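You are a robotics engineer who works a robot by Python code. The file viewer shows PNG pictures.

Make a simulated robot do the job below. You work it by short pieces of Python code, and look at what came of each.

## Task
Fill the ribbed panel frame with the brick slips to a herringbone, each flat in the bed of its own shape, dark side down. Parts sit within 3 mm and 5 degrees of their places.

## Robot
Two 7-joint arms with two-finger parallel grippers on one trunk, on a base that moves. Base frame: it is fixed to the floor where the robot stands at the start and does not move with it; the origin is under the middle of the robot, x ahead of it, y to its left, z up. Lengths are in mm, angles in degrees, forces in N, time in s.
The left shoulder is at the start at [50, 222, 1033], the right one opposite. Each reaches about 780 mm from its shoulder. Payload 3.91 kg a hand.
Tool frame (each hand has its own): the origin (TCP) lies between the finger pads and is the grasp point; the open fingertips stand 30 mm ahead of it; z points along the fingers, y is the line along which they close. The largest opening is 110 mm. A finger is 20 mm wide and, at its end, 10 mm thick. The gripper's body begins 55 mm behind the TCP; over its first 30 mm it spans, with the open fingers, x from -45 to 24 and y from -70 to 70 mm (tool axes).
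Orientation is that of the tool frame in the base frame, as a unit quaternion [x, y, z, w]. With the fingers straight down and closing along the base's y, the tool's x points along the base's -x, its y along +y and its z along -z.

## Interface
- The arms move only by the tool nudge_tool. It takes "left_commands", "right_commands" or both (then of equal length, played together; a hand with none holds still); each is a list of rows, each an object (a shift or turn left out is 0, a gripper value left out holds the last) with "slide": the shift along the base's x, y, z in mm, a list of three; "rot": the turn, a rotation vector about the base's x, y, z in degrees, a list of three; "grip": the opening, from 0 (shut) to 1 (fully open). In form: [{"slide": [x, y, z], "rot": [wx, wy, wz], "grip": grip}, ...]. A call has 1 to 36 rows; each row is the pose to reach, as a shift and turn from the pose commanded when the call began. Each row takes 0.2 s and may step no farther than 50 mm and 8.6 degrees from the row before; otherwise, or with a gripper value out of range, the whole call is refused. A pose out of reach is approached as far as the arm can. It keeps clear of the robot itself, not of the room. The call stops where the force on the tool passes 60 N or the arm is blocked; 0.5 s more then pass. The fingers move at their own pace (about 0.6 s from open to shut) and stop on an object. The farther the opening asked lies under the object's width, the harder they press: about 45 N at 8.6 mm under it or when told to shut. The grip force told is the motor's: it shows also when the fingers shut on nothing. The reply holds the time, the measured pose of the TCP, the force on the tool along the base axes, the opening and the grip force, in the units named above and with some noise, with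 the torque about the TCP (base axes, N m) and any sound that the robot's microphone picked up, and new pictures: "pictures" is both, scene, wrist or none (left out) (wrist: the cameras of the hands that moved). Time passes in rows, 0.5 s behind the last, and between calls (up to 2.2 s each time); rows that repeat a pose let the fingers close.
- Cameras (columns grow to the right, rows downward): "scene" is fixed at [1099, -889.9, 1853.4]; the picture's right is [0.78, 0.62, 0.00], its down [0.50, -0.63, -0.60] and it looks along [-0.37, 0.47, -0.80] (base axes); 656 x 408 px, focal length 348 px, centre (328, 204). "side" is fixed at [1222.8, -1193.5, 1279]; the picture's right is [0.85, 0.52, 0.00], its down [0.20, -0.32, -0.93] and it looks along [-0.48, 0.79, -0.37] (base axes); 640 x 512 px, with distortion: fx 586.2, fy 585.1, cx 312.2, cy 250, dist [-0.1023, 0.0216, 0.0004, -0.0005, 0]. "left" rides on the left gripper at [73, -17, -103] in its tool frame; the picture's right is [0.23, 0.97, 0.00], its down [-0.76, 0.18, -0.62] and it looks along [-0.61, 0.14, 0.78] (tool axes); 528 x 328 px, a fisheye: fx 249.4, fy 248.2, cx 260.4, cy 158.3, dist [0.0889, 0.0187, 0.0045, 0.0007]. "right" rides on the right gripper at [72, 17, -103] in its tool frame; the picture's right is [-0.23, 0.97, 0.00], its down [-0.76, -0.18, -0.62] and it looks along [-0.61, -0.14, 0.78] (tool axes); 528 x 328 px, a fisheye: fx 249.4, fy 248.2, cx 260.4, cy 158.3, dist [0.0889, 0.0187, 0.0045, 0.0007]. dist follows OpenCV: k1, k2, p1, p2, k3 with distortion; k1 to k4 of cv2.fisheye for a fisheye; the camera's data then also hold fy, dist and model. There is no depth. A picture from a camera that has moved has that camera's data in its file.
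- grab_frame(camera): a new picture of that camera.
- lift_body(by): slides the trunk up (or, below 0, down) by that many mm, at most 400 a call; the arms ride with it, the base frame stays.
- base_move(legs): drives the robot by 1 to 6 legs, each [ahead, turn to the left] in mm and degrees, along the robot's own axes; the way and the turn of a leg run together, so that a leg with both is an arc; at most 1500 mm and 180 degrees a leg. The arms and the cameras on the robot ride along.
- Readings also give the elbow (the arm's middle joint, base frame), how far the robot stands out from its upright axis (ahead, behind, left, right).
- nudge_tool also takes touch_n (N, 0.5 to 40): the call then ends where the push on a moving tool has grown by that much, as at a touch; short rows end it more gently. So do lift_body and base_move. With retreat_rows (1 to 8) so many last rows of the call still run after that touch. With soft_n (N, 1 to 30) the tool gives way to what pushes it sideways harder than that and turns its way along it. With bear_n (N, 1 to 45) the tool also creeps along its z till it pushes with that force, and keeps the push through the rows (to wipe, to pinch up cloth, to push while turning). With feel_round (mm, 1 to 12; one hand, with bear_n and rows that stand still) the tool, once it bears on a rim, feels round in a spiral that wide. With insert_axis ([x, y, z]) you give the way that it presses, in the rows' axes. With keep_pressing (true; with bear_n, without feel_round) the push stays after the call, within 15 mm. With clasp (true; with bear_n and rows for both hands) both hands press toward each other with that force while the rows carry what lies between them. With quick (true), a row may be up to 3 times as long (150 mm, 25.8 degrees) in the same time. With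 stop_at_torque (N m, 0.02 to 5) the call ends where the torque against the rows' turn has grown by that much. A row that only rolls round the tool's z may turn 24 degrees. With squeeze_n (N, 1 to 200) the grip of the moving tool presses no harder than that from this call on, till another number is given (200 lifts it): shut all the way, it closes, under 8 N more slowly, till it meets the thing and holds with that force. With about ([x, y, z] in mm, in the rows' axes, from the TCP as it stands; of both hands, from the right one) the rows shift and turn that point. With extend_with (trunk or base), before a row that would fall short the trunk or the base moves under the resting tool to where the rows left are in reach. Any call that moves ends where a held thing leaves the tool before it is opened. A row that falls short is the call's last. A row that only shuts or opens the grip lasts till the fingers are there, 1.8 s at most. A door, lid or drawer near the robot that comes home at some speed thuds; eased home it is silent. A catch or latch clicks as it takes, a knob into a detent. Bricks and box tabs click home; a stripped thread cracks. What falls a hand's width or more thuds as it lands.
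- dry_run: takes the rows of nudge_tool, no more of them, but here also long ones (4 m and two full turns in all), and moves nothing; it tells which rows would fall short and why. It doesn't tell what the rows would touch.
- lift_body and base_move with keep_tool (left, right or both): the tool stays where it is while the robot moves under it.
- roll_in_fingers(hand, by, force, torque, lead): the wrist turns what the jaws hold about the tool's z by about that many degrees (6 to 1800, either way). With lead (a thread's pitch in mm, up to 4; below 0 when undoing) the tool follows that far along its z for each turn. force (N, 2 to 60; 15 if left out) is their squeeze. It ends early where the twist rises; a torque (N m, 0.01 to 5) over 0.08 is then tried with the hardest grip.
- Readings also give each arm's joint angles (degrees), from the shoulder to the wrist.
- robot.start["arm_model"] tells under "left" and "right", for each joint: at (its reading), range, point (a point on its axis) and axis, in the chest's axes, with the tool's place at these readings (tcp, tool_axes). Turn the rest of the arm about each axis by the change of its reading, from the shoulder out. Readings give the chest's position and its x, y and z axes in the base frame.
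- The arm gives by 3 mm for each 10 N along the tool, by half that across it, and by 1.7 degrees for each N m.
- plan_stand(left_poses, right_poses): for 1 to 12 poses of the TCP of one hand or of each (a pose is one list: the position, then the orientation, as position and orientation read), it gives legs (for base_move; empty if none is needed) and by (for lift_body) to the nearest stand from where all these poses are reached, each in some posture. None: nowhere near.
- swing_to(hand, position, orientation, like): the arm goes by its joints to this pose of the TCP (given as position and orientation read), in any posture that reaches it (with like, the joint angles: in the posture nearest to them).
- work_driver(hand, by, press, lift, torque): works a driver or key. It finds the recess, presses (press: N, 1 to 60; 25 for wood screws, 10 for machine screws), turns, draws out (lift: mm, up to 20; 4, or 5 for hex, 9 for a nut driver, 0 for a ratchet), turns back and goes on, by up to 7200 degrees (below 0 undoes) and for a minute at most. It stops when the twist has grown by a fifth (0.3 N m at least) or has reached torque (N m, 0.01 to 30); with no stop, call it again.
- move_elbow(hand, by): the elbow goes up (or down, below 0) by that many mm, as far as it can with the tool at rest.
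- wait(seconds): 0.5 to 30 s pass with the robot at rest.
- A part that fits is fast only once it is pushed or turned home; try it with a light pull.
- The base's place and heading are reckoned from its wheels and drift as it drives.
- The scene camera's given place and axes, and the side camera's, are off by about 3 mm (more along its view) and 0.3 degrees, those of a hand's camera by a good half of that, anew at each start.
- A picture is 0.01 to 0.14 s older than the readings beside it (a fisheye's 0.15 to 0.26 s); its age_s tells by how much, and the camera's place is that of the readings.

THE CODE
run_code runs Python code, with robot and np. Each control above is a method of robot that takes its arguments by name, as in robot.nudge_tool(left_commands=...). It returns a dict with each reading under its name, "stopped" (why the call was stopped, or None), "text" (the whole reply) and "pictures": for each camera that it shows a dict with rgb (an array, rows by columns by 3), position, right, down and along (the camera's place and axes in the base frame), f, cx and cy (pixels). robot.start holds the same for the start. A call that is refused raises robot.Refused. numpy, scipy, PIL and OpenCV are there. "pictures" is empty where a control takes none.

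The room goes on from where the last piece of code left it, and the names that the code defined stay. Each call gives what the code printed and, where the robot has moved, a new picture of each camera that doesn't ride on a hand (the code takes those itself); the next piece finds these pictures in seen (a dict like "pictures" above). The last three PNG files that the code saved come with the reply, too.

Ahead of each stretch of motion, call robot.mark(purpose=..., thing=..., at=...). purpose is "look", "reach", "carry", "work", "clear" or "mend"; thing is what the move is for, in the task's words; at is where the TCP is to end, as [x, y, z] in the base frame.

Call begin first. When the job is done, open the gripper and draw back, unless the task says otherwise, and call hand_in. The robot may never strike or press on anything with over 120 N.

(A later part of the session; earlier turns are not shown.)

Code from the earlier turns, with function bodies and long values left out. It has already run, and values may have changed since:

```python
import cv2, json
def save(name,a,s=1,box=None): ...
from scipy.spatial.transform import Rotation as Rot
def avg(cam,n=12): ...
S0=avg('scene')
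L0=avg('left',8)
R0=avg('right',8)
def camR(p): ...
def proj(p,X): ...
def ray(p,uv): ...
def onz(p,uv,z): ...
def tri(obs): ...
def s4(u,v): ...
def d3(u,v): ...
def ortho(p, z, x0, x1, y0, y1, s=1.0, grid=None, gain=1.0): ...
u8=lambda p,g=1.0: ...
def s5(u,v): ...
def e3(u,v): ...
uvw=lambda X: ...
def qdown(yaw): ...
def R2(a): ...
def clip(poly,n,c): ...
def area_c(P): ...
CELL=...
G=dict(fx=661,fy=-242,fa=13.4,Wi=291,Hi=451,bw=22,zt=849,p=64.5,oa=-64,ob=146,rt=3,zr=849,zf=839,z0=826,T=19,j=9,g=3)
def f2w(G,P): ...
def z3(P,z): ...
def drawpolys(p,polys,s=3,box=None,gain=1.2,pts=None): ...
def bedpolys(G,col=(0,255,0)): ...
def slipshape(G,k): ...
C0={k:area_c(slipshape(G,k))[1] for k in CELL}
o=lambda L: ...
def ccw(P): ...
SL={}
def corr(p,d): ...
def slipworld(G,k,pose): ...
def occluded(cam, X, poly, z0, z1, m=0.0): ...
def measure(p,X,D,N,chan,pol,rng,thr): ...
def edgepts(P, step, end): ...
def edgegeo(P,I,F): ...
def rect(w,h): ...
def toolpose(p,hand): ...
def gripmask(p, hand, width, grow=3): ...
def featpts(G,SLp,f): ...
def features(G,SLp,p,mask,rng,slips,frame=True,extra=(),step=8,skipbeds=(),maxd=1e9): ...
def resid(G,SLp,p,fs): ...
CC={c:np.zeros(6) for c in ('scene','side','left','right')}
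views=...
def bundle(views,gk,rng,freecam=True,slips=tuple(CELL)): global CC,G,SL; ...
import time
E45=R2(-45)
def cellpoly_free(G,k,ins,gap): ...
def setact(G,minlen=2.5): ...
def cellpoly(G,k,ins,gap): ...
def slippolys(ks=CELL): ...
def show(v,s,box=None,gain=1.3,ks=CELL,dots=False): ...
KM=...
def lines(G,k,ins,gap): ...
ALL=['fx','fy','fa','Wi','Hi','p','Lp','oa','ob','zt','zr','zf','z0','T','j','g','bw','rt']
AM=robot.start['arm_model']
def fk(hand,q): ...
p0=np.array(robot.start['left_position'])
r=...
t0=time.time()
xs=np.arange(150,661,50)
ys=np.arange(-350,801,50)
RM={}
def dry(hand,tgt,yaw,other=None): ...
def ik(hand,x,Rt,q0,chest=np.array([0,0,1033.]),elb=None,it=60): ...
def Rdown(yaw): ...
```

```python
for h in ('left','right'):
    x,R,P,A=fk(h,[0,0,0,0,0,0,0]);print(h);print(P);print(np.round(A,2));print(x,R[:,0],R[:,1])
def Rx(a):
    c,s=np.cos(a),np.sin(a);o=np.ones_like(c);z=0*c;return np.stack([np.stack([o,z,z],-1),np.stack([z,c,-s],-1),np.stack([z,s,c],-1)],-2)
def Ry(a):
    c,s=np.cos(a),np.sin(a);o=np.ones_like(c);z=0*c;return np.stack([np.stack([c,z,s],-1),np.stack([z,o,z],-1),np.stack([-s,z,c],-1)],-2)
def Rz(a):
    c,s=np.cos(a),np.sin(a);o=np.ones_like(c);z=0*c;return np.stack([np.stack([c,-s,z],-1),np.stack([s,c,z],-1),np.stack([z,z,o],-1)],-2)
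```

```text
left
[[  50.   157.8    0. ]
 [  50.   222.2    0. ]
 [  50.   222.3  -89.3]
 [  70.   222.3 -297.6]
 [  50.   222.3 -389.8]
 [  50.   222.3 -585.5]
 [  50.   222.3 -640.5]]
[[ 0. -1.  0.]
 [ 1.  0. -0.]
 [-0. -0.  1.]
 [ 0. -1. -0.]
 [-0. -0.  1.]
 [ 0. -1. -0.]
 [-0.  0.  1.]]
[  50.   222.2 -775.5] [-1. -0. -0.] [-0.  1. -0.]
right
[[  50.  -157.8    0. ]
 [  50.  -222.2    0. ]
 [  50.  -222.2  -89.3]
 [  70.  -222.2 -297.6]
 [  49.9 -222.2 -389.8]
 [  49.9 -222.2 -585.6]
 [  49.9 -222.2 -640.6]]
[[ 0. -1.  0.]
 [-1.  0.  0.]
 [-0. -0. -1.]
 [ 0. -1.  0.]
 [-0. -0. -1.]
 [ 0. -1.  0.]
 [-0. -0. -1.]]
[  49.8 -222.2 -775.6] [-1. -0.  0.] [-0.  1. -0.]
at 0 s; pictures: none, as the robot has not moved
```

```python
UP=np.array([20,0,-297.6]);FO=np.array([-20,0,-287.9]);LO,HI=np.array(AM['left']['range']).T
_e=np.radians(np.linspace(6,150,600));_d=np.linalg.norm(UP+Ry(-_e)@FO,axis=1)
def aik(hand,x,yaw,cz=1033.,psi=np.radians(np.arange(-30,151,3.))):
    # x in robot frame; tool straight down. psi 0: elbow up, 90: elbow outward
    x=np.array(x,float)
    if hand=='right': x=x*[1,-1,1];yaw=-yaw
    w=x+[0,0,190-cz]-[50,222.2,0];d=np.linalg.norm(w)
    if d>586.8 or d<200: return None
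    e=np.interp(-d,-_d,_e);w0=UP+Ry(np.array(-e))@FO
    a=w/d;up=np.array([0,0,1.])-a[2]*a;up/=np.linalg.norm(up);out=np.cross(up,a)
    a0=w0/d;b0=UP-(UP@a0)*a0;b0/=np.linalg.norm(b0);M0=np.stack([a0,b0,np.cross(a0,b0)],1)
    b=np.cos(psi)[:,None]*up+np.sin(psi)[:,None]*out;aa=np.broadcast_to(a,b.shape)
    R3=np.stack([aa,b,np.cross(aa,b)],2)@M0.T
    z=R3[:,:,2];j2=np.arcsin(-z[:,1]);j1=np.arctan2(-z[:,0],z[:,2]);j1=np.where(j1<-2,j1+2*np.pi,j1)
    M=np.swapaxes(Ry(-j1)@Rx(j2),1,2)@R3;j3=np.arctan2(M[:,1,0],M[:,0,0])
    R4=R3@Ry(np.array(-e));W=np.swapaxes(R4,1,2)@Rz(np.array(np.radians(yaw)))
    j6=np.arccos(np.clip(W[:,2,2],-1,1));j5=np.arctan2(-W[:,1,2],-W[:,0,2])
    M=np.swapaxes(Rz(j5)@Ry(-j6),1,2)@W;j7=np.arctan2(M[:,1,0],M[:,0,0])
    q=np.degrees(np.stack([j1,j2,j3,np.full_like(j1,e),j5,j6,j7],1))
    el=R3@UP+[50,222.2,cz]
    return q,el,np.degrees(psi)
q,el,ps=aik('left',[396.9,74.2,1075.4],0);i=np.argmin(np.abs(el[:,2]-1152));print(q[i],el[i],ps[i])
def margin(q): 
    m=np.minimum(q-LO,HI-q);m[:,3]=HI[3]-q[:,3];return m
print('     ',' '.join('%7d'%y for y in ys[::2]))
for z in (866,940):
  for x in xs:
    row=[]
    for y in ys[::2]:
        r=aik('left',[x,y,z],0)
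        if r is None: row.append('      .');continue
        m=margin(r[0])[:,:6].min(1);i=np.argmin(np.where(m>8,np.abs(r[2]-70),1e3-m))
        row.append('%3d/%3d'%(m.max(),-r[0][i,6]))
    print('%5d'%x,' '.join(row))
  print()
```

```text
[ 114.3   23.5  -77.    89.8  -66.2  111.5 -106.5] [ 304.   323.  1152.6] 90.0
         -350    -250    -150     -50      50     150     250     350     450     550     650     750
  150 -45/ 88 -16/ 63   0/ 52  15/ 47  -3/120       .       .       .   6/-64  25/-89  27/-94  31/-126
  200       . -13/ 71   4/ 60  20/ 58   2/123       .       .       .  11/-105  28/-106  31/-109  35/-129
  250       . -11/ 79   8/ 70  26/ 68   9/ 73  -1/103  -3/113   4/-96  18/-125  30/-174  32/-155  27/-130
  300       . -11/ 89  10/ 81  29/ 79  18/ 83   9/ 97   7/118  13/139  18/162  25/-177  27/-157  25/-123
  350       . -13/100  10/ 91  29/ 89  28/ 93  19/105  18/123  23/141  20/161  20/-177  22/-156       .
  400       .       .   8/100  28/ 98  38/103  31/113  29/128  27/145  25/164  24/-176  26/-151       .
  450       .       .   4/111  26/109  37/112  35/121  32/134  29/151  29/168  27/-171  25/-139       .
  500       .       .  -7/131  21/120  35/121  35/129  33/141  30/156  29/173  28/-165       .       .
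  550       .       .       .  11/134  31/132  34/138  33/149  31/163  30/-178       .       .       .
  600       .       .       .       .  19/148  32/150  31/160  29/174       .       .       .       .
  650       .       .       .       .       .       .       .       .       .       .       .       .

  150       . -14/ 74   3/ 65  18/ 51   0/ 95       .       .       .  10/-86  20/-90  22/-93  24/-98
  200       . -12/ 77   6/ 68  23/ 62   6/ 99       .       .   0/-101  15/-100  22/-101  25/-104  30/-109
  250       . -11/ 84   9/ 74  28/ 72  13/ 78   3/116   1/119   5/-116  17/-113  25/-115  29/-115  30/-127
  300       . -11/ 92  10/ 83  29/ 82  21/ 88  12/102  10/123   9/138  20/-127  28/-127  33/-129       .
  350       . -15/104  10/ 93  29/ 91  31/ 97  23/109  21/127  16/142  19/161  25/-132  27/-155       .
  400       .       .   8/102  28/101  36/106  33/116  27/132  21/148  16/165  21/-175  21/-149       .
  450       .       .   3/113  25/111  34/114  31/124  27/137  24/153  21/169  20/-170       .       .
  500       .       .       .  20/122  32/124  31/131  27/143  25/158  23/175  21/-162       .       .
  550       .       .       .   8/137  28/134  29/140  27/151  25/165  23/-176       .       .       .
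  600       .       .       .       .  14/153  25/153  25/162  23/177       .       .       .       .
  650       .       .       .       .       .       .       .       .       .       .       .       .
at 0 s; pictures: none, as the robot has not moved
```

```python
th=np.radians(G['fa']);U=np.array([np.cos(th),np.sin(th),0]);V=np.array([-np.sin(th),np.cos(th),0]);TUV=np.array([U[:2],V[:2]])
def cen(k): return area_c(slipshape(G,k))[1]
PK={k:TUV@area_c(slipworld(G,k,SL[k]))[1] for k in CELL};BD={k:TUV@f2w(G,cen(k)) for k in CELL}
for k in CELL: print(k,PK[k],BD[k])
us,vs,hs=np.meshgrid(np.arange(0,331,15.),np.arange(-800,-40,15.),np.arange(-70,71,5.),indexing='ij')
ST=np.c_[us.ravel(),vs.ravel(),hs.ravel()];hh=np.radians(ST[:,2])
ST=ST[ST[:,0]-25*np.cos(hh)+175*np.abs(np.sin(hh))<=325]
def okreach(P,sg,ST,dmax=560):
    hh=np.radians(ST[:,2]);d=P-ST[:,:2];x=d[:,0]*np.cos(hh)+d[:,1]*np.sin(hh);y=sg*(-d[:,0]*np.sin(hh)+d[:,1]*np.cos(hh))
    r=np.hypot(x-50,y-222)
    return (r<dmax)&(r>265)&(y>-125)&((x>245)|((y>420)&(x>100)))
RP={(k,sg):okreach(PK[k],sg,ST) for k in CELL for sg in (1,-1)};RB={(k,sg):okreach(BD[k],sg,ST) for k in CELL for sg in (1,-1)}
import itertools
for sw in itertools.product((0,1),repeat=3):
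    tg={k:k for k in CELL}
    for s,(a,b) in zip(sw,((5,15),(8,13),(17,18))):
        if s: tg[a],tg[b]=b,a
    bits=np.zeros(len(ST),np.int64)
    for k in CELL: bits|=((RP[k,1]&RB[tg[k],1])|(RP[k,-1]&RB[tg[k],-1])).astype(np.int64)<<k
    ub=np.unique(bits);ub=np.array([b for b in ub if not np.any(((ub&b)==b)&(ub!=b))])
    pc=lambda a:np.array([bin(int(x)).count('1') for x in np.ravel(a)]).reshape(np.shape(a))
    tot=np.bitwise_or.reduce(ub)
    two=np.unique(ub[:,None]|ub[None,:]);three=np.unique(two[:,None]|ub[None,:])
    miss=lambda b:[k for k in CELL if not (b>>k)&1]
    print(sw,len(ub),'never',miss(tot),'1:',pc(ub).max(),'2:',pc(two).max(),[miss(b) for b in two[pc(two)==pc(two).max()]][:4],'3:',pc(three).max(),[miss(b) for b in three[pc(three)==pc(three).max()]][:4])
```

```text
1 [ 719.8 -905.8] [ 457.1 -177. ]
2 [ 459.4 -766.6] [ 500.7 -206.2]
3 [576.6 122.7] [ 591.8 -206.4]
4 [ 828.4 -418.7] [ 677.2 -210. ]
5 [669.8 -76.4] [ 722.2 -232.1]
6 [ 715.5 -743.4] [ 704.  -286.7]
7 [ 881.6 -749.4] [ 655.6 -325.2]
8 [801.6   5.9] [ 565.8 -326.3]
9 [405.9 145.6] [ 491.6 -341.1]
10 [489.9 104.6] [ 449.8 -374.7]
11 [409.  -17.6] [ 469.2 -432.8]
12 [ 576.1 -756.9] [ 520.4 -468.7]
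13 [ 576.2 -909.4] [ 611.6 -468.9]
14 [ 844.  -879.5] [ 681.7 -487.6]
15 [ 983.9 -567.3] [ 722.2 -517.3]
16 [ 839.  -208.6] [ 703.2 -569.9]
17 [ 891.3 -561.4] [ 627.6 -578.1]
18 [680.9  68.9] [ 536.  -578.1]
19 [558.3 -35.6] [ 465.3 -588.8]
(0, 0, 0) 60 never [15] 1: 10 2: 17 [[2, 15]] 3: 18 [[15]]
(0, 0, 1) 55 never [15] 1: 9 2: 16 [[2, 15, 17]] 3: 18 [[15]]
(0, 1, 0) 66 never [15] 1: 10 2: 17 [[2, 15]] 3: 18 [[15]]
(0, 1, 1) 62 never [15] 1: 9 2: 16 [[2, 15, 17]] 3: 18 [[15]]
(1, 0, 0) 65 never [15] 1: 10 2: 17 [[2, 15]] 3: 18 [[15]]
(1, 0, 1) 60 never [15] 1: 9 2: 16 [[2, 15, 17]] 3: 18 [[15]]
(1, 1, 0) 73 never [15] 1: 10 2: 17 [[2, 15]] 3: 18 [[15]]
(1, 1, 1) 69 never [15] 1: 9 2: 16 [[2, 15, 17]] 3: 18 [[15]]
at 0 s; pictures: none, as the robot has not moved
```

```python
us,vs,hs=np.meshgrid(np.arange(60,351,10.),np.arange(-720,-100,10.),np.arange(-70,71,5.),indexing='ij')
ST=np.c_[us.ravel(),vs.ravel(),hs.ravel()];hh=np.radians(ST[:,2])
ST=ST[ST[:,0]-30*np.cos(hh)+160*np.abs(np.sin(hh))<=330]
def mreach(P,sg,ST):
    hh=np.radians(ST[:,2]);d=P-ST[:,:2];x=d[:,0]*np.cos(hh)+d[:,1]*np.sin(hh);y=sg*(-d[:,0]*np.sin(hh)+d[:,1]*np.cos(hh))
    r=np.hypot(x-50,y-222)
    return np.min([(575-r)*1.5,r-245,y+145,np.maximum(x-225,np.minimum(y-400,x-80))],0)
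tg={k:k for k in CELL}
MM={(k,sg):np.minimum(mreach(PK[k],sg,ST),mreach(BD[k],sg,ST)) for k in CELL for sg in (1,-1)}
MB=np.array([np.maximum(MM[k,1],MM[k,-1]) for k in CELL])
for k in CELL: i=MB[k-1].argmax();print(k,round(MB[k-1,i]),ST[i],'L' if MM[k,1][i]>MM[k,-1][i] else 'R')
def best(ks):
    m=MB[[k-1 for k in ks]].min(0);i=m.argmax();print(ks,'->',ST[i],round(m[i]),{k:('L' if MM[k,1][i]>MM[k,-1][i] else 'R')+str(round(MB[k-1,i])) for k in CELL if MB[k-1,i]>0})
best([9,11,10,19,3,18,5,8,16]);best([9,11,10,19,3,18,5,8]);best([9,11,10,19,3,18,5]);best([9,11,10,3,5,8])
best([4,17,15,7,14,6,13,12,1]);best([4,17,15,7,14,6,16]);best([4,17,15,7,14,6,13,12]);best([4,17,7,14,6,13,12,1]);best([1,2,12,13]);best([1,2]);best([1,2,12,13,6,4]);best([1,2,12,13,19,18])
```

```text
1 114 [ 120. -500.   40.] R
2 184 [  60. -240.   10.] R
3 192 [ 120. -280.    0.] L
4 196 [ 240. -410.   35.] R
5 196 [ 130. -130.   30.] R
6 192 [ 190. -710.  -25.] L
7 176 [ 260. -560.   35.] R
8 180 [ 180. -110.  -35.] L
9 168 [  60. -410.    5.] L
10 154 [  60. -350.   -5.] L
11 171 [  60. -540.   10.] L
12 189 [  70. -460.    5.] R
13 194 [  70. -480.   25.] R
14 193 [ 200. -720.   50.] R
15 33 [ 250. -430.   40.] R
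16 196 [ 260. -430.  -25.] L
17 78 [ 300. -520.  -20.] L
18 158 [ 150. -370.  -30.] L
19 177 [  60. -440.  -25.] L
[9, 11, 10, 19, 3, 18, 5, 8, 16] -> [ 200. -430.   -5.] -5 {3: 'L78', 5: 'L178', 9: 'L12', 12: 'R98', 13: 'R148', 16: 'L8', 18: 'L27', 19: 'L10'}
[9, 11, 10, 19, 3, 18, 5, 8] -> [ 200. -430.   -5.] -5 {3: 'L78', 5: 'L178', 9: 'L12', 12: 'R98', 13: 'R148', 16: 'L8', 18: 'L27', 19: 'L10'}
[9, 11, 10, 19, 3, 18, 5] -> [ 100. -410.  -15.] 34 {3: 'L117', 5: 'L87', 9: 'L70', 10: 'L50', 11: 'L34', 12: 'R93', 13: 'R28', 18: 'L37', 19: 'L67'}
[9, 11, 10, 3, 5, 8] -> [ 200. -430.   -5.] -5 {3: 'L78', 5: 'L178', 9: 'L12', 12: 'R98', 13: 'R148', 16: 'L8', 18: 'L27', 19: 'L10'}
[4, 17, 15, 7, 14, 6, 13, 12, 1] -> [ 240. -480.   30.] -33 {3: 'L25', 4: 'R81', 5: 'L36', 6: 'R66', 7: 'R116', 9: 'L62', 10: 'L9', 14: 'R84'}
[4, 17, 15, 7, 14, 6, 16] -> [ 330. -480.   10.] -8 {3: 'L10', 4: 'L90', 5: 'L128', 6: 'R20', 7: 'R49', 13: 'R26', 14: 'R88'}
[4, 17, 15, 7, 14, 6, 13, 12] -> [ 270. -450.   20.] -31 {3: 'L106', 4: 'R59', 5: 'L141', 6: 'R93', 7: 'R112', 9: 'L20', 13: 'R34', 14: 'R82'}
[4, 17, 7, 14, 6, 13, 12, 1] -> [ 170. -500.   35.] 14 {1: 'R45', 4: 'R26', 6: 'R86', 7: 'R35', 9: 'L50', 10: 'L14', 11: 'L28', 12: 'R14', 13: 'R18', 14: 'R31', 17: 'R22'}
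[1, 2, 12, 13] -> [ 150. -380.   20.] 23 {1: 'R25', 2: 'R25', 3: 'L63', 6: 'R87', 9: 'L65', 10: 'L47', 12: 'R23', 13: 'R109'}
[1, 2] -> [ 220. -320.   15.] 34 {1: 'R37', 2: 'R34', 3: 'L153', 4: 'R93', 5: 'L67', 6: 'R144', 9: 'L32', 13: 'R46', 17: 'R12'}
[1, 2, 12, 13, 6, 4] -> [ 160. -380.   20.] 13 {1: 'R37', 2: 'R18', 3: 'L76', 4: 'R13', 6: 'R100', 9: 'L68', 10: 'L49', 12: 'R14', 13: 'R99'}
[1, 2, 12, 13, 19, 18] -> [ 270. -590.  -20.] -55 {4: 'L96', 5: 'L91', 6: 'L79', 16: 'L109', 17: 'L51'}
at 0 s; pictures: none, as the robot has not moved
```

```python
FULL=sum(1<<k for k in CELL)
res=[]
for sw in itertools.product((0,1),repeat=3):
    tg={k:k for k in CELL}
    for s,(a,b) in zip(sw,((5,15),(8,13),(17,18))):
        if s: tg[a],tg[b]=b,a
    MB_=np.array([np.maximum(*[np.minimum(mreach(PK[k],sg,ST),mreach(BD[tg[k]],sg,ST)) for sg in (1,-1)]) for k in CELL])
    for m in (30,25,20,15,10):
        bits=((MB_>=m).astype(np.int64)<<np.arange(1,20)[:,None]).sum(0)
        ub=np.unique(bits);ub=np.array([b for b in ub if not np.any(((ub&b)==b)&(ub!=b))])
        T3=ub[:,None,None]|ub[None,:,None]|ub[None,None,:]
        idx=[t for t in np.argwhere(T3==FULL) if t[0]<t[1]<t[2]]
        if idx:
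            print(sw,m,len(idx))
            for t in idx[:6]:
                print('   ',[(ST[bits==ub[i]].mean(0).round().tolist(),[k for k in CELL if (ub[i]>>k)&1]) for i in t])
            break
```

```text
(0, 0, 0) 20 4
    [([260.0, -450.0, 35.0], [1, 3, 4, 5, 6, 7, 9, 14, 15]), ([260.0, -265.0, 10.0], [2, 3, 4, 5, 6, 8, 16, 17]), ([123.0, -427.0, -11.0], [3, 5, 9, 10, 11, 12, 13, 18, 19])]
    [([268.0, -410.0, 31.0], [1, 3, 4, 5, 6, 7, 14, 15, 16]), ([253.0, -293.0, 10.0], [2, 3, 4, 5, 6, 8, 13, 17]), ([123.0, -427.0, -11.0], [3, 5, 9, 10, 11, 12, 13, 18, 19])]
    [([268.0, -410.0, 31.0], [1, 3, 4, 5, 6, 7, 14, 15, 16]), ([260.0, -265.0, 10.0], [2, 3, 4, 5, 6, 8, 16, 17]), ([123.0, -427.0, -11.0], [3, 5, 9, 10, 11, 12, 13, 18, 19])]
    [([300.0, -375.0, 20.0], [3, 4, 5, 6, 7, 8, 14, 15, 16]), ([230.0, -325.0, 15.0], [1, 2, 3, 4, 5, 6, 9, 13, 17]), ([123.0, -427.0, -11.0], [3, 5, 9, 10, 11, 12, 13, 18, 19])]
(0, 0, 1) 10 3
    [([232.0, -316.0, 8.0], [1, 2, 3, 4, 5, 6, 8, 9, 13]), ([250.0, -540.0, 40.0], [4, 6, 7, 9, 10, 11, 14, 15]), ([255.0, -470.0, -25.0], [4, 5, 6, 12, 16, 17, 18, 19])]
    [([170.0, -380.0, 15.0], [1, 2, 3, 5, 6, 9, 10, 11, 12, 13]), ([309.0, -359.0, 17.0], [3, 4, 5, 6, 7, 8, 14, 15, 16]), ([290.0, -130.0, 10.0], [3, 4, 5, 6, 16, 17, 18, 19])]
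    [([170.0, -380.0, 15.0], [1, 2, 3, 5, 6, 9, 10, 11, 12, 13]), ([309.0, -359.0, 17.0], [3, 4, 5, 6, 7, 8, 14, 15, 16]), ([255.0, -470.0, -25.0], [4, 5, 6, 12, 16, 17, 18, 19])]
(0, 1, 0) 15 3
    [([250.0, -515.0, 40.0], [1, 4, 6, 7, 9, 10, 14, 15]), ([280.0, -480.0, 5.0], [3, 4, 5, 7, 8, 13, 14, 16, 17, 18]), ([135.0, -152.0, 5.0], [2, 3, 5, 11, 12, 19])]
    [([250.0, -515.0, 40.0], [1, 4, 6, 7, 9, 10, 14, 15]), ([280.0, -480.0, 5.0], [3, 4, 5, 7, 8, 13, 14, 16, 17, 18]), ([87.0, -563.0, -13.0], [2, 5, 9, 10, 11, 12, 19])]
    [([260.0, -435.0, 35.0], [1, 3, 4, 5, 6, 7, 9, 14, 15, 16]), ([280.0, -480.0, 5.0], [3, 4, 5, 7, 8, 13, 14, 16, 17, 18]), ([87.0, -563.0, -13.0], [2, 5, 9, 10, 11, 12, 19])]
(0, 1, 1) 10 16
    [([185.0, -355.0, 12.0], [1, 2, 3, 4, 5, 6, 9, 10, 12, 13]), ([250.0, -540.0, 40.0], [4, 6, 7, 9, 10, 11, 14, 15]), ([290.0, -130.0, 10.0], [3, 4, 5, 6, 8, 16, 17, 18, 19])]
    [([185.0, -355.0, 12.0], [1, 2, 3, 4, 5, 6, 9, 10, 12, 13]), ([250.0, -540.0, 40.0], [4, 6, 7, 9, 10, 11, 14, 15]), ([255.0, -470.0, -25.0], [4, 5, 6, 8, 12, 16, 17, 18, 19])]
    [([170.0, -380.0, 15.0], [1, 2, 3, 5, 6, 9, 10, 11, 12, 13]), ([247.0, -510.0, 40.0], [1, 4, 6, 7, 9, 10, 14, 15]), ([290.0, -130.0, 10.0], [3, 4, 5, 6, 8, 16, 17, 18, 19])]
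    [([170.0, -380.0, 15.0], [1, 2, 3, 5, 6, 9, 10, 11, 12, 13]), ([247.0, -510.0, 40.0], [1, 4, 6, 7, 9, 10, 14, 15]), ([255.0, -470.0, -25.0], [4, 5, 6, 8, 12, 16, 17, 18, 19])]
    [([170.0, -380.0, 15.0], [1, 2, 3, 5, 6, 9, 10, 11, 12, 13]), ([260.0, -525.0, 35.0], [4, 5, 6, 7, 9, 10, 14, 15]), ([290.0, -130.0, 10.0], [3, 4, 5, 6, 8, 16, 17, 18, 19])]
    [([170.0, -380.0, 15.0], [1, 2, 3, 5, 6, 9, 10, 11, 12, 13]), ([260.0, -525.0, 35.0], [4, 5, 6, 7, 9, 10, 14, 15]), ([255.0, -470.0, -25.0], [4, 5, 6, 8, 12, 16, 17, 18, 19])]
(1, 0, 0) 20 4
    [([260.0, -450.0, 35.0], [1, 3, 4, 6, 7, 9, 14, 15]), ([260.0, -265.0, 10.0], [2, 3, 4, 5, 6, 8, 16, 17]), ([123.0, -427.0, -11.0], [3, 9, 10, 11, 12, 13, 18, 19])]
    [([268.0, -408.0, 31.0], [1, 3, 4, 5, 6, 7, 14, 15, 16]), ([250.0, -265.0, 10.0], [2, 3, 4, 5, 6, 8, 13, 17]), ([123.0, -427.0, -11.0], [3, 9, 10, 11, 12, 13, 18, 19])]
    [([268.0, -408.0, 31.0], [1, 3, 4, 5, 6, 7, 14, 15, 16]), ([260.0, -265.0, 10.0], [2, 3, 4, 5, 6, 8, 16, 17]), ([123.0, -427.0, -11.0], [3, 9, 10, 11, 12, 13, 18, 19])]
    [([300.0, -375.0, 20.0], [3, 4, 6, 7, 8, 14, 15, 16]), ([230.0, -320.0, 15.0], [1, 2, 3, 4, 5, 6, 9, 13, 17]), ([123.0, -427.0, -11.0], [3, 9, 10, 11, 12, 13, 18, 19])]
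(1, 0, 1) 10 3
    [([232.0, -316.0, 8.0], [1, 2, 3, 4, 6, 8, 9, 13]), ([250.0, -540.0, 40.0], [4, 6, 7, 9, 10, 11, 14, 15]), ([255.0, -470.0, -25.0], [4, 5, 6, 12, 16, 17, 18, 19])]
    [([153.0, -390.0, 16.0], [1, 2, 3, 6, 9, 10, 11, 12, 13]), ([300.0, -330.0, 20.0], [3, 4, 5, 6, 7, 8, 14, 15, 16]), ([290.0, -130.0, 10.0], [3, 4, 5, 6, 16, 17, 18, 19])]
    [([153.0, -390.0, 16.0], [1, 2, 3, 6, 9, 10, 11, 12, 13]), ([300.0, -330.0, 20.0], [3, 4, 5, 6, 7, 8, 14, 15, 16]), ([255.0, -470.0, -25.0], [4, 5, 6, 12, 16, 17, 18, 19])]
(1, 1, 0) 15 3
    [([250.0, -515.0, 40.0], [1, 4, 6, 7, 9, 10, 14, 15]), ([280.0, -480.0, 5.0], [3, 4, 5, 7, 8, 13, 14, 16, 17, 18]), ([135.0, -152.0, 5.0], [2, 3, 5, 11, 12, 19])]
    [([250.0, -515.0, 40.0], [1, 4, 6, 7, 9, 10, 14, 15]), ([280.0, -480.0, 5.0], [3, 4, 5, 7, 8, 13, 14, 16, 17, 18]), ([87.0, -563.0, -13.0], [2, 5, 9, 10, 11, 12, 19])]
    [([260.0, -430.0, 35.0], [1, 3, 4, 5, 6, 7, 9, 14, 15, 16]), ([280.0, -480.0, 5.0], [3, 4, 5, 7, 8, 13, 14, 16, 17, 18]), ([87.0, -563.0, -13.0], [2, 5, 9, 10, 11, 12, 19])]
(1, 1, 1) 10 15
    [([221.0, -315.0, 16.0], [1, 2, 3, 4, 5, 6, 9, 13]), ([250.0, -540.0, 40.0], [4, 6, 7, 9, 10, 11, 14, 15]), ([255.0, -470.0, -25.0], [4, 5, 6, 8, 12, 16, 17, 18, 19])]
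    [([166.0, -368.0, 18.0], [1, 2, 3, 4, 6, 9, 10, 12, 13]), ([250.0, -540.0, 40.0], [4, 6, 7, 9, 10, 11, 14, 15]), ([290.0, -130.0, 10.0], [3, 4, 5, 6, 8, 16, 17, 18, 19])]
    [([166.0, -368.0, 18.0], [1, 2, 3, 4, 6, 9, 10, 12, 13]), ([250.0, -540.0, 40.0], [4, 6, 7, 9, 10, 11, 14, 15]), ([255.0, -470.0, -25.0], [4, 5, 6, 8, 12, 16, 17, 18, 19])]
    [([153.0, -390.0, 16.0], [1, 2, 3, 6, 9, 10, 11, 12, 13]), ([247.0, -510.0, 40.0], [1, 4, 6, 7, 9, 10, 14, 15]), ([290.0, -130.0, 10.0], [3, 4, 5, 6, 8, 16, 17, 18, 19])]
    [([153.0, -390.0, 16.0], [1, 2, 3, 6, 9, 10, 11, 12, 13]), ([247.0, -510.0, 40.0], [1, 4, 6, 7, 9, 10, 14, 15]), ([255.0, -470.0, -25.0], [4, 5, 6, 8, 12, 16, 17, 18, 19])]
    [([153.0, -390.0, 16.0], [1, 2, 3, 6, 9, 10, 11, 12, 13]), ([250.0, -540.0, 40.0], [4, 6, 7, 9, 10, 11, 14, 15]), ([290.0, -130.0, 10.0], [3, 4, 5, 6, 8, 16, 17, 18, 19])]
at 0 s; pictures: none, as the robot has not moved
```

```python
CAMP={'left':np.array([73.,-17.4,-103.3]),'right':np.array([72.,17.,-103.])}
def exactaxes(sg):
    a=np.array([-0.607,sg*0.1423,0.7819]);a/=np.linalg.norm(a);r=np.cross(a,[0,0,1.]);r*=np.sign(r[1]);r/=np.linalg.norm(r);return np.array([r,np.cross(a,r),a])
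print(np.array2string(exactaxes(1),precision=4));print(np.array2string(exactaxes(-1),precision=4))
CAMT={'left':exactaxes(1),'right':exactaxes(-1)}
ims=[]
for hand,p in (('left',L0),('right',R0)):
    Rt,t=toolpose(p,hand);print(hand,t,np.array2string(Rot.from_matrix(Rt@Rdown(0).T).as_rotvec(degrees=True),precision=2))
    pc=corr(p,CC[hand]);row=[]
    for sg in (-1,1):
        B=np.array([[10,sg*55,30],[-10,sg*55,30],[-10,sg*55,-30],[10,sg*55,-30]])@Rt.T+t
        c=proj(pc,B[:2].mean(0)).astype(int);print(c)
        row.append(drawpolys(pc,[(B,(0,255,0))],7,(c[0]-50,c[1]-30,c[0]+50,c[1]+70),1.6))
    ims.append(np.hstack(row))
save('a.png',np.vstack(ims))
```

```text
[[ 0.2282  0.9736 -0.    ]
 [-0.7612  0.1785 -0.6234]
 [-0.607   0.1423  0.7819]]
[[-0.2282  0.9736  0.    ]
 [-0.7612 -0.1785 -0.6234]
 [-0.607  -0.1423  0.7819]]
left [ 396.9   73.9 1076.2] [-0.01 -0.01  0.01]
[171 102]
[343 137]
right [ 227.  -163.4 1159.1] [ 0.09 -0.07  0.04]
[175 134]
[346  99]
at 0 s; pictures: a.png
```

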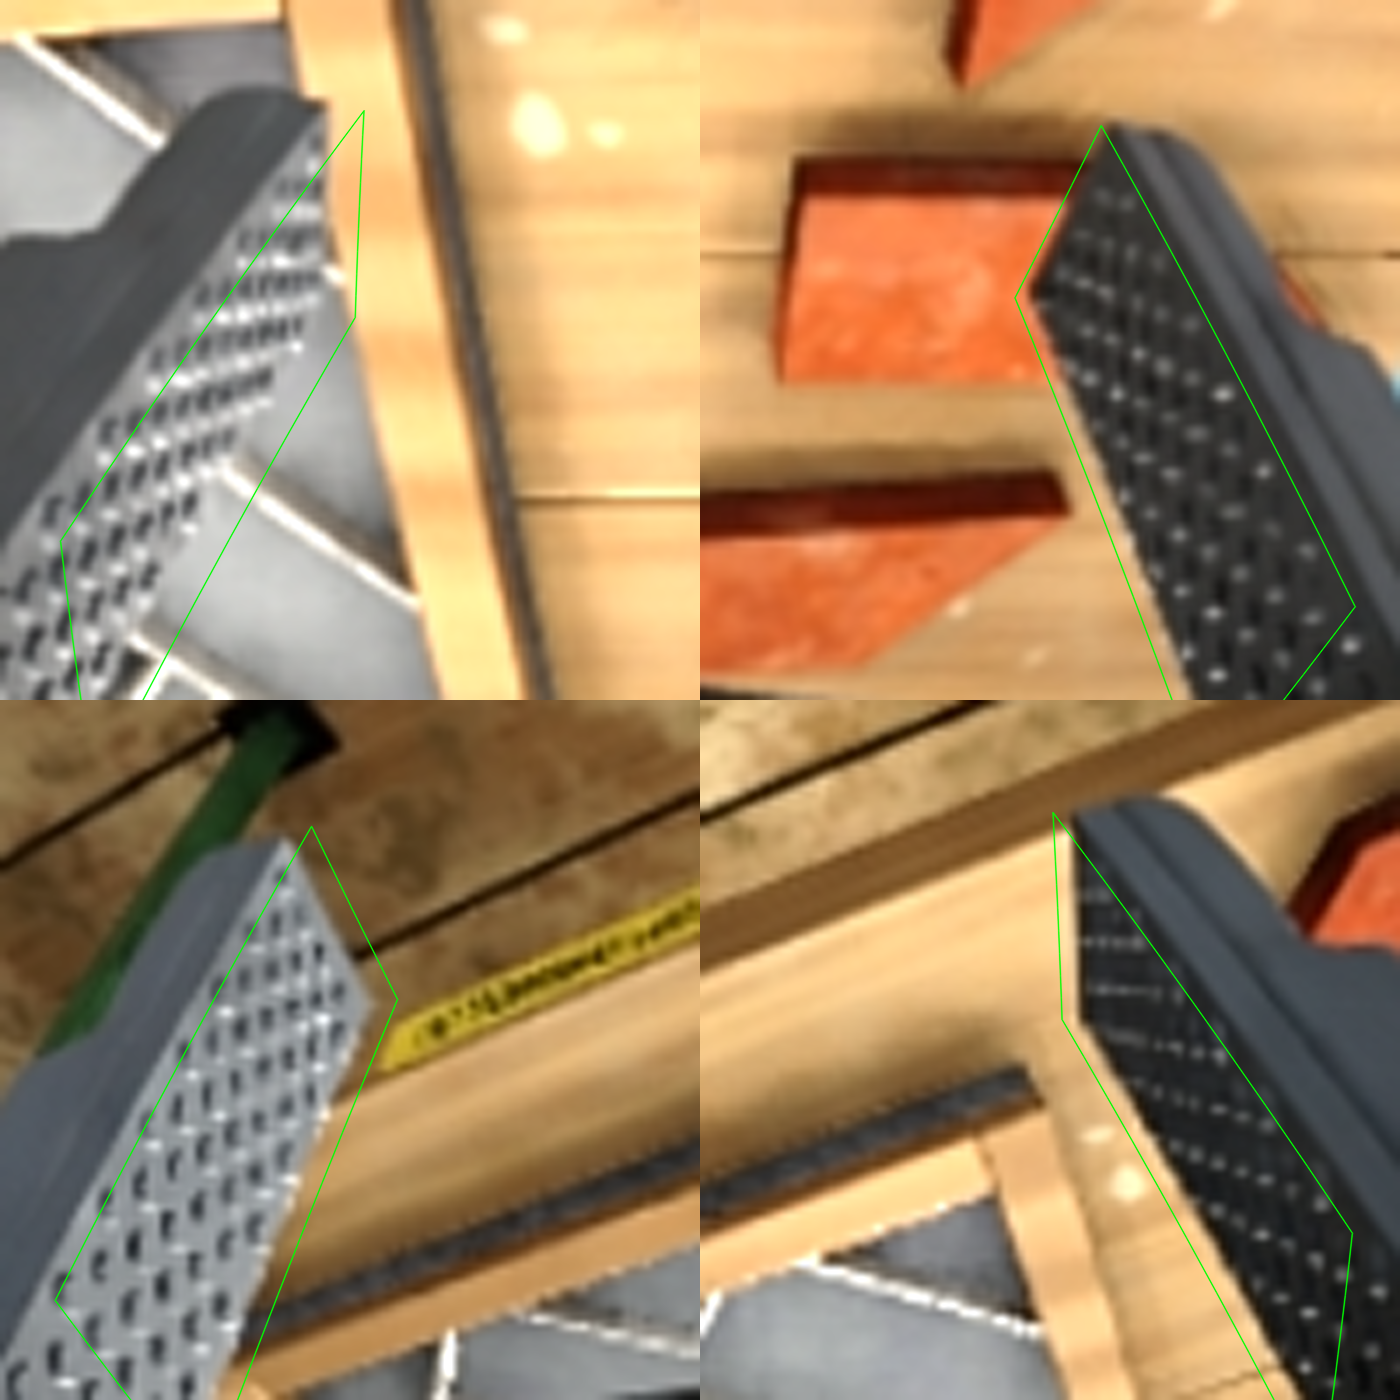

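```python
cp=lambda o,u,v:np.array([o[0]+(u+.5)/7-.5,o[1]+(v+.5)/7-.5])
TIPS=[('left',1,-1,cp((121,72),327,100)),('left',1,1,cp((293,107),411,124)),('left',-1,1,cp((293,107),331,299)),
('right',1,-1,cp((125,104),286,138)),('right',-1,-1,cp((125,104),376,303)),('right',1,1,cp((296,69),372,112)),('right',-1,1,cp((296,69),381,320))]
G.update(hx=10,hy=56.5,tz=30)
def tipres(g,cc):
    r=[]
    for hand,sx,sy,uv in TIPS:
        p=L0 if hand=='left' else R0;Rt,t=toolpose(p,hand)
        r.append((proj(corr(p,cc[hand]),Rt@np.array([sx*g['hx'],sy*g['hy'],g['tz']])+t)-uv)/0.4*3)
    return np.r_[np.concatenate(r),(g['tz']-30)/0.7*3]
def bundle(views,gk,rng,slips=tuple(CELL)):
    global G,SL,CC
    for v in views: v['fs']=features(G,SL,corr(v['p'],CC[v['c']]),v['mask'],rng,slips)
    cams=list(CC)
    def un(x):
        g=dict(G);g.update(zip(gk,x[:len(gk)]));o=len(gk)
        s=dict(SL);s.update({k:x[o+3*i:o+3*i+3] for i,k in enumerate(slips)});o+=3*len(slips)
        return g,s,{c:x[o+6*i:o+6*i+6] for i,c in enumerate(cams)}
    x=np.r_[[G[k] for k in gk],np.concatenate([SL[k] for k in slips]),np.concatenate([CC[c] for c in cams])]
    def fun(x):
        g,s,cc=un(x);r=[resid(g,s,corr(v['p'],cc[v['c']]),v['fs'])/0.3 for v in views]
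        return np.concatenate(r),np.concatenate([cc[c]/np.array([3,3,4,.3,.3,.3])*(1.7 if c in('left','right') else 1)*3 for c in cams]+[tipres(g,cc)])
    for it in range(3):
        r,pr=fun(x);J=[]
        for i in range(len(x)):
            y=x.copy();y[i]+=1e-3;a,b=fun(y);J.append(np.r_[a-r,b-pr]/1e-3)
        J=np.array(J).T;dx=np.zeros(len(x))
        for _ in range(6):
            rr=r+J[:len(r)]@dx;w=np.r_[1/np.sqrt(1+(rr/1.5)**2),np.ones(len(pr))]
            A=J*w[:,None];dx=-np.linalg.solve(A.T@A+1e-2*np.eye(len(x)),A.T@(np.r_[r,pr]*w))
        x=x+dx
        if np.abs(dx).max()<.3: break
    G,SL,CC=un(x)
    for v in views:
        r=resid(G,SL,corr(v['p'],CC[v['c']]),v['fs']);print(v['c'],len(r),'med',round(np.median(np.abs(r)),2),end='; ')
    print({k:round(float(G[k]),2) for k in gk})
for _ in range(2): bundle(views,ALL+['hx','hy','tz'],1.5)
print(tipres(G,CC)*.4/3)
for c in CC: print(c,np.array2string(CC[c],precision=2))
# per-slip, per-edge misfit in mm (positive: the slip is larger than the model)
for k in CELL:
    E={}
    for v in views:
        pc=corr(v['p'],CC[v['c']])
        for f in v['fs']:
            if f['kind']=='slip' and f['k']==k:
                X,D,N=featpts(G,SL,f);s=((proj(pc,X+N)-proj(pc,X))*f['n']).sum(1);r=((f['q']-proj(pc,X))*f['n']).sum(1)
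                for i,a,b in zip(f['I'],s,r): E.setdefault(i,[]).append((a,b))
    P=slipshape(G,k);l=np.linalg.norm(np.roll(P,-1,0)-P,axis=1)
    print(k,['%d:%+.1f(%d)'%(l[i],(lambda a:(a[:,0]*a[:,1]).sum()/(a[:,0]**2).sum())(np.array(E[i])),len(E[i])) for i in sorted(E)])
print(onz(S0,np.array([165.,111]),0),onz(S0,np.array([214.,127]),0),onz(S0,np.array([117.,231]),0),onz(S0,np.array([95.,250]),0),onz(S0,np.array([150.,82]),850),onz(S0,np.array([30.,157]),850))
```

```text
scene 758 med 0.09; side 1600 med 0.07; left 480 med 0.07; right 367 med 0.06; {'fx': 658.51, 'fy': -241.35, 'fa': 13.31, 'Wi': 294.0, 'Hi': 459.0, 'p': 64.83, 'Lp': 201.87, 'oa': -67.3, 'ob': 155.01, 'zt': 849.84, 'zr': 847.51, 'zf': 838.26, 'z0': 822.66, 'T': 19.4, 'j': 8.75, 'g': 1.64, 'bw': 21.32, 'rt': 4.12, 'hx': 9.98, 'hy': 57.3, 'tz': 30.05}
scene 759 med 0.09; side 1601 med 0.07; left 480 med 0.07; right 367 med 0.06; {'fx': 658.5, 'fy': -241.34, 'fa': 13.31, 'Wi': 294.0, 'Hi': 458.99, 'p': 64.83, 'Lp': 201.87, 'oa': -67.3, 'ob': 155.01, 'zt': 849.85, 'zr': 847.51, 'zf': 838.27, 'z0': 822.67, 'T': 19.4, 'j': 8.75, 'g': 1.64, 'bw': 21.32, 'rt': 4.12, 'hx': 9.98, 'hy': 57.3, 'tz': 30.05}
[ 0.   0.1  0.5  0.2 -0.5 -0.3  0.2 -0.4 -0.3  0.5  0.1  0.1 -0.1 -0.2  0. ]
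scene [-0.69  0.41 -2.   -0.09  0.02 -0.07]
side [-1.34 -0.52 -1.43  0.1  -0.09 -0.08]
left [-0.06 -0.05  0.95 -0.12 -0.15 -0.1 ]
right [ 1.83 -0.15 -0.84  0.08 -0.2   0.15]
1 ['75:+0.5(11)', '53:+0.1(14)', '53:+0.1(17)']
2 ['45:-0.1(13)', '159:+0.0(8)', '79:+0.2(26)', '92:+0.1(30)', '14:-0.5(4)']
3 ['56:-0.1(18)', '159:+0.0(31)', '79:+0.0(19)', '103:-0.0(73)']
4 ['56:-0.3(19)', '37:-0.0(10)', '41:-0.1(11)', '103:+0.0(33)']
5 ['32:+0.4(9)', '46:+0.1(13)', '32:+0.1(17)']
6 ['97:+0.0(33)', '79:+0.3(30)', '41:-0.2(13)', '56:+0.1(22)']
7 ['193:+0.1(89)', '34:+1.4(4)', '31:+0.2(9)', '171:+0.0(61)', '56:+0.2(18)']
8 ['193:+0.2(55)', '56:-0.5(26)', '56:-0.2(14)']
9 ['117:+0.1(42)', '56:+0.0(23)', '173:+0.2(99)', '79:-0.1(22)']
10 ['44:-0.1(39)', '44:-0.1(46)', '62:-0.2(36)']
11 ['109:-0.0(25)', '56:-0.0(23)', '52:-0.1(31)', '79:-0.4(18)']
12 ['45:+0.6(9)', '193:+0.0(55)', '56:+2.0(18)', '182:+0.2(63)', '14:+0.7(1)']
13 ['56:-0.3(18)', '193:-0.1(47)', '56:-0.3(11)', '193:-0.1(58)']
14 ['56:-0.1(18)', '106:+0.0(28)', '79:-0.2(21)', '162:-0.1(68)']
15 ['32:+0.2(9)', '46:+0.1(9)', '32:+1.6(6)']
16 ['72:-0.2(21)', '17:+0.9(2)', '61:+0.1(16)', '41:-0.6(14)', '56:+5.1(7)']
17 ['79:-0.2(30)', '128:-0.0(43)', '56:-0.1(17)']
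18 ['79:+0.1(34)', '128:-0.0(84)', '56:+0.4(26)']
19 ['109:+0.0(44)', '77:-0.1(30)', '77:+0.1(36)']
[-1417.1   100.8     0. ] [-945.1  222.9    0. ] [-665.6 -801.     0. ] [-647.  -959.3    0. ] [-505.4 -265.3  850. ] [-444.9 -864.   850. ]
at 0 s; pictures: none, as the robot has not moved
```

```python
TRI=(1,5,10,15,19)
def graspdef(k):
    P=slipshape(G,k);c=area_c(P)[1];e=np.roll(P,-1,0)-P;l=np.linalg.norm(e,axis=1)
    if k in TRI:
        i=l.argmax();m=(P[i]+P[(i+1)%3])/2;ap=P[(i+2)%3];d=ap-m
        return (m+ap)/2,np.degrees(np.arctan2(d[1],d[0]))-90,np.linalg.norm(d)
    ax=E45[:,0] if KM[k][0]=='H' else E45[:,1];n=np.array([-ax[1],ax[0]])
    par=[i for i in range(len(P)) if abs(e[i]@n)<1e-3]
    lo=max(min(P[i]@ax,P[(i+1)%len(P)]@ax) for i in par)+10.5;hi=min(max(P[i]@ax,P[(i+1)%len(P)]@ax) for i in par)-10.5
    s=np.clip(c@ax,lo,hi);t=np.mean([P[i]@n for i in par])
    return s*ax+t*n,np.degrees(np.arctan2(ax[1],ax[0])),abs(P[par[0]]@n-P[par[1]]@n)
GR={k:graspdef(k) for k in CELL}
def gap_poly(A,B):
    return cv2.intersectConvexConvex(A.astype(np.float32),B.astype(np.float32))[0]
def fingerpolys(c,a,w,th=11,hx=11): return [(rect(2*hx,th)+[0,sg*(w+th)/2])@R2(a).T+c for sg in (1,-1)]
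NB={}
for k in CELL:
    c,a,w=GR[k];NB[k]=[m for m in CELL if m!=k and any(gap_poly(F,slipshape(G,m))>0.01 for F in fingerpolys(c,a,w,th=18,hx=13))]
    cw=(c-C0[k])@R2(SL[k][2]).T+SL[k][:2]
    near=[m for m in CELL if m!=k and any(gap_poly(F,slipworld(G,m,SL[m]))>0.01 for F in fingerpolys(cw,a+SL[k][2],w,th=26,hx=14))]
    fr=any(gap_poly(F,f2w(G,rect(G['Wi']+44,G['Hi']+44)))>0.01 for F in fingerpolys(cw,a+SL[k][2],w,th=26,hx=14))
    PK[k]=TUV@cw;BD[k]=TUV@f2w(G,c)
    print(k,'off COM',round(np.linalg.norm(c-cen(k)),1),'w',round(w,1),'bed neighbours at fingers',NB[k],'table neighbours',near,fr)
rng_=np.random.default_rng(0)
def arc(S,a,t):
    h=np.radians(S[:,2]+t/2);ch=a*np.sinc(np.radians(t)/2/np.pi);return np.c_[S[:,0]+ch*np.cos(h),S[:,1]+ch*np.sin(h),S[:,2]+t]
def score(X,verbose=False,carry=True):
    S=[X[:,:3]];S.append(arc(S[0],X[:,3],X[:,4]));S.append(arc(S[1],X[:,5],X[:,6]))
    pen=sum(np.maximum(0,s[:,0]-30*np.cos(np.radians(s[:,2]))+160*np.abs(np.sin(np.radians(s[:,2])))-326) for s in S)*5
    mp=np.array([[[mreach(PK[k],sg,s) for s in S] for sg in (1,-1)] for k in CELL]);mb=np.array([[[mreach(BD[k],sg,s) for s in S] for sg in (1,-1)] for k in CELL])
    ins=np.minimum(mp,mb);best=ins.max((1,2));n=np.arange(len(X))
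    if carry:
        car=np.minimum(mp[:,:,:2],mb[:,:,1:]).reshape(19,4,-1).copy()
        for _ in range(4):
            w=best.argmin(0);sl=car[w,:,n].argmax(1);v=car[w,sl,n];up=v>best[w,n]
            if verbose and up[0]: print('carry',w[0]+1,'LLRR'[sl[0]],sl[0]%2,round(v[0]))
            best[w[up],n[up]]=v[up];car[:,sl[up],n[up]]=-999
    if verbose:
        print([s[0].round() for s in S])
        for i in range(3): print(i,{'LR'[h]:{k:round(ins[k-1,h,i,0]) for k in CELL if ins[k-1,h,i,0]>5} for h in (0,1)})
    return -12*np.log(np.exp(-np.minimum(best,80)/12).sum(0))-pen-0.02*(np.abs(X[:,3])+np.abs(X[:,5]))-0.05*(np.abs(X[:,4])+np.abs(X[:,6]))
for trial in range(5):
    X=np.c_[rng_.uniform(40,330,20000),rng_.uniform(-560,-200,20000),rng_.uniform(-40,40,20000),rng_.uniform(-200,250,20000),rng_.uniform(-60,60,20000),rng_.uniform(-200,250,20000),rng_.uniform(-60,60,20000)]
    for it in range(25):
        s=score(X);E=X[np.argsort(-s)[:60]];X=np.vstack([E,E[rng_.integers(0,60,2500)]+rng_.normal(size=(2500,7))*[25,25,6,25,6,25,6]*0.88**it])
    s=score(X);x=X[[s.argmax()]];print('score',s.max(),x);score(x,True)
```

```text
1 off COM 6.3 w 37.5 bed neighbours at fingers [2] table neighbours [] False
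2 off COM 2.2 w 56.1 bed neighbours at fingers [1, 3, 8] table neighbours [] False
3 off COM 2.0 w 56.1 bed neighbours at fingers [2, 4, 7] table neighbours [] False
4 off COM 0.2 w 56.1 bed neighbours at fingers [3, 5, 6] table neighbours [] False
5 off COM 3.9 w 23.1 bed neighbours at fingers [4, 6] table neighbours [] False
6 off COM 6.8 w 56.1 bed neighbours at fingers [5, 7] table neighbours [] False
7 off COM 0.5 w 56.1 bed neighbours at fingers [6, 8] table neighbours [] False
8 off COM 0.0 w 56.1 bed neighbours at fingers [7, 9] table neighbours [] False
9 off COM 1.8 w 56.1 bed neighbours at fingers [8, 10] table neighbours [] False
10 off COM 5.2 w 31.3 bed neighbours at fingers [9, 11] table neighbours [] False
11 off COM 3.2 w 56.1 bed neighbours at fingers [10, 12] table neighbours [] False
12 off COM 0.1 w 56.1 bed neighbours at fingers [11, 13] table neighbours [] False
13 off COM 0.0 w 56.1 bed neighbours at fingers [12, 14] table neighbours [] False
14 off COM 2.0 w 56.1 bed neighbours at fingers [13, 15, 16] table neighbours [] False
15 off COM 3.9 w 23.1 bed neighbours at fingers [14, 16] table neighbours [] False
16 off COM 4.7 w 56.1 bed neighbours at fingers [15, 17] table neighbours [] False
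17 off COM 2.6 w 56.1 bed neighbours at fingers [14, 18] table neighbours [] False
18 off COM 2.6 w 56.1 bed neighbours at fingers [13, 19] table neighbours [] False
19 off COM 9.1 w 54.9 bed neighbours at fingers [18] table neighbours [] False
score 5.582247011100463 [[ 207.7 -438.1  -20.8   55.4   55.1  -98.7   -8.7]]
carry 2 R 0 55
carry 17 R 1 75
carry 8 L 0 60
[array([ 208., -438.,  -21.]), array([ 261., -432.,   34.]), array([ 175., -481.,   26.])]
0 {'L': {3: 17, 4: 76, 5: 99, 16: 102, 18: 128, 19: 58}, 'R': {12: 62, 13: 30}}
1 {'L': {3: 73, 5: 49, 9: 16}, 'R': {1: 39, 4: 183, 5: 18, 6: 81, 7: 104, 14: 30, 15: 20, 16: 27}}
2 {'L': {9: 119, 10: 74, 11: 60}, 'R': {6: 49, 12: 22, 13: 97}}
score 4.4227820549723385 [[ 261.2 -429.1   34.1  -55.7  -52.1  -36.5   38.8]]
carry 2 R 1 43
carry 17 R 0 152
carry 8 L 1 54
[array([ 261., -429.,   34.]), array([ 208., -437.,  -18.]), array([ 172., -438.,   21.])]
0 {'L': {3: 77, 5: 51, 9: 14}, 'R': {1: 39, 4: 185, 5: 21, 6: 82, 7: 102, 14: 29, 15: 20, 16: 29}}
1 {'L': {3: 24, 4: 60, 5: 102, 8: 12, 16: 89, 18: 110, 19: 60}, 'R': {12: 78, 13: 51}}
2 {'L': {3: 38, 9: 107, 10: 62, 11: 47}, 'R': {4: 6, 6: 61, 12: 29, 13: 107}}
score 5.590606556513379 [[ 209.2 -439.   -20.2   53.6   54.5  -97.9   -9.9]]
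carry 2 R 0 51
carry 17 R 1 79
carry 8 L 0 61
[array([ 209., -439.,  -20.]), array([ 260., -433.,   34.]), array([ 175., -481.,   24.])]
0 {'L': {3: 17, 4: 76, 5: 97, 16: 101, 18: 125, 19: 58}, 'R': {12: 65, 13: 34}}
1 {'L': {3: 71, 5: 49, 9: 16}, 'R': {1: 39, 4: 182, 5: 18, 6: 80, 7: 104, 14: 30, 15: 20, 16: 27}}
2 {'L': {9: 120, 10: 74, 11: 62}, 'R': {6: 42, 12: 26, 13: 108}}
score 5.570237933518327 [[ 206.6 -437.7  -20.8   56.7   55.1  -95.2  -10.6]]
carry 2 R 0 57
carry 17 R 1 79
carry 8 L 0 60
[array([ 207., -438.,  -21.]), array([ 261., -431.,   34.]), array([ 178., -477.,   24.])]
0 {'L': {3: 17, 4: 75, 5: 100, 16: 100, 18: 129, 19: 58}, 'R': {12: 62, 13: 30}}
1 {'L': {3: 74, 5: 50, 9: 15}, 'R': {1: 39, 4: 183, 5: 19, 6: 81, 7: 104, 14: 30, 15: 20, 16: 28}}
2 {'L': {9: 116, 10: 71, 11: 59}, 'R': {6: 44, 12: 28, 13: 111}}
score 5.554699466321747 [[ 208.1 -438.3  -20.4   55.    54.7  -95.1  -11.3]]
carry 2 R 0 53
carry 17 R 1 82
carry 8 L 0 60
[array([ 208., -438.,  -20.]), array([ 261., -432.,   34.]), array([ 177., -477.,   23.])]
0 {'L': {3: 17, 4: 75, 5: 98, 16: 101, 18: 126, 19: 58}, 'R': {12: 64, 13: 32}}
1 {'L': {3: 73, 5: 49, 9: 16}, 'R': {1: 39, 4: 182, 5: 18, 6: 81, 7: 104, 14: 30, 15: 20, 16: 27}}
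2 {'L': {9: 116, 10: 71, 11: 60}, 'R': {6: 39, 12: 33, 13: 114}}
at 0 s; pictures: none, as the robot has not moved
```

```python
PLAN=[(3,'left',0,0),(13,'right',0,0),(10,'left',0,0),(9,'left',0,0),(11,'left',0,0),(12,'right',0,0),(5,'left',0,0),(19,'left',0,0),(18,'left',0,0),(2,'right',0,1),(1,'right',1,1),(15,'right',1,1),(14,'right',1,1),(7,'right',1,1),(6,'right',1,1),(4,'right',1,1),(17,'right',1,2),(8,'left',2,2),(16,'left',2,2)]
SG={'left':1,'right':-1}
def score2(X,plan,verbose=False):
    S=[X[:,:3]];S.append(arc(S[0],X[:,3],X[:,4]));S.append(arc(S[1],X[:,5],X[:,6]))
    pen=sum(np.maximum(0,s[:,0]-30*np.cos(np.radians(s[:,2]))+160*np.abs(np.sin(np.radians(s[:,2])))-326) for s in S)*5
    m=np.array([[mreach(PK[k],SG[h],S[a]),mreach(BD[k],SG[h],S[b])] for k,h,a,b in plan])
    if verbose: print([s[0].round() for s in S]);print({k:tuple(int(v) for v in m[i,:,0]) for i,(k,h,a,b) in enumerate(plan)})
    return -12*np.log(np.exp(-np.minimum(m,90)/12).sum((0,1)))-pen-0.005*(np.abs(X[:,3])+np.abs(X[:,5]))-0.02*(np.abs(X[:,4])+np.abs(X[:,6]))
def opt(plan):
    X=np.c_[rng_.uniform(40,330,20000),rng_.uniform(-560,-200,20000),rng_.uniform(-40,40,20000),rng_.uniform(-200,250,20000),rng_.uniform(-60,60,20000),rng_.uniform(-200,250,20000),rng_.uniform(-60,60,20000)]
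    for it in range(30):
        s=score2(X,plan);E=X[np.argsort(-s)[:60]];X=np.vstack([E,E[rng_.integers(0,60,2500)]+rng_.normal(size=(2500,7))*[25,25,6,25,6,25,6]*0.9**it])
    s=score2(X,plan);x=X[[s.argmax()]];print('score',s.max(),x);score2(x,plan,True);return x
x1=opt(PLAN)
PLAN2=[t if t[0]!=8 else (8,'left',1,2) for t in PLAN];x2=opt(PLAN2)
```

```text
score 2.875655125129194 [[ 121.  -426.7  -12.   154.1   42.9  -41.1  -38.2]]
[array([ 121., -427.,  -12.]), array([ 270., -402.,   31.]), array([ 230., -410.,   -7.])]
{3: (116, 130), 13: (83, 78), 10: (167, 39), 9: (81, 55), 11: (33, 82), 12: (166, 102), 5: (152, 108), 19: (120, 50), 18: (36, 81), 2: (107, 74), 1: (53, 41), 15: (19, 51), 14: (77, 23), 7: (126, 89), 6: (91, 153), 4: (184, 189), 17: (167, 134), 8: (60, 43), 16: (65, 51)}
score -11.506507187485802 [[ 105.1 -403.   -12.9  193.3   34.5  -61.3  -30.1]]
[array([ 105., -403.,  -13.]), array([ 295., -389.,   22.]), array([ 235., -395.,   -8.])]
{3: (125, 142), 13: (39, 62), 10: (167, 62), 9: (92, 76), 11: (26, 106), 12: (129, 115), 5: (142, 87), 19: (134, 36), 18: (36, 68), 2: (133, 33), 1: (131, 1), 15: (14, 56), 14: (82, 30), 7: (126, 98), 6: (86, 163), 4: (190, 119), 17: (162, 132), 8: (9, 42), 16: (78, 46)}
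at 0 s; pictures: none, as the robot has not moved
```

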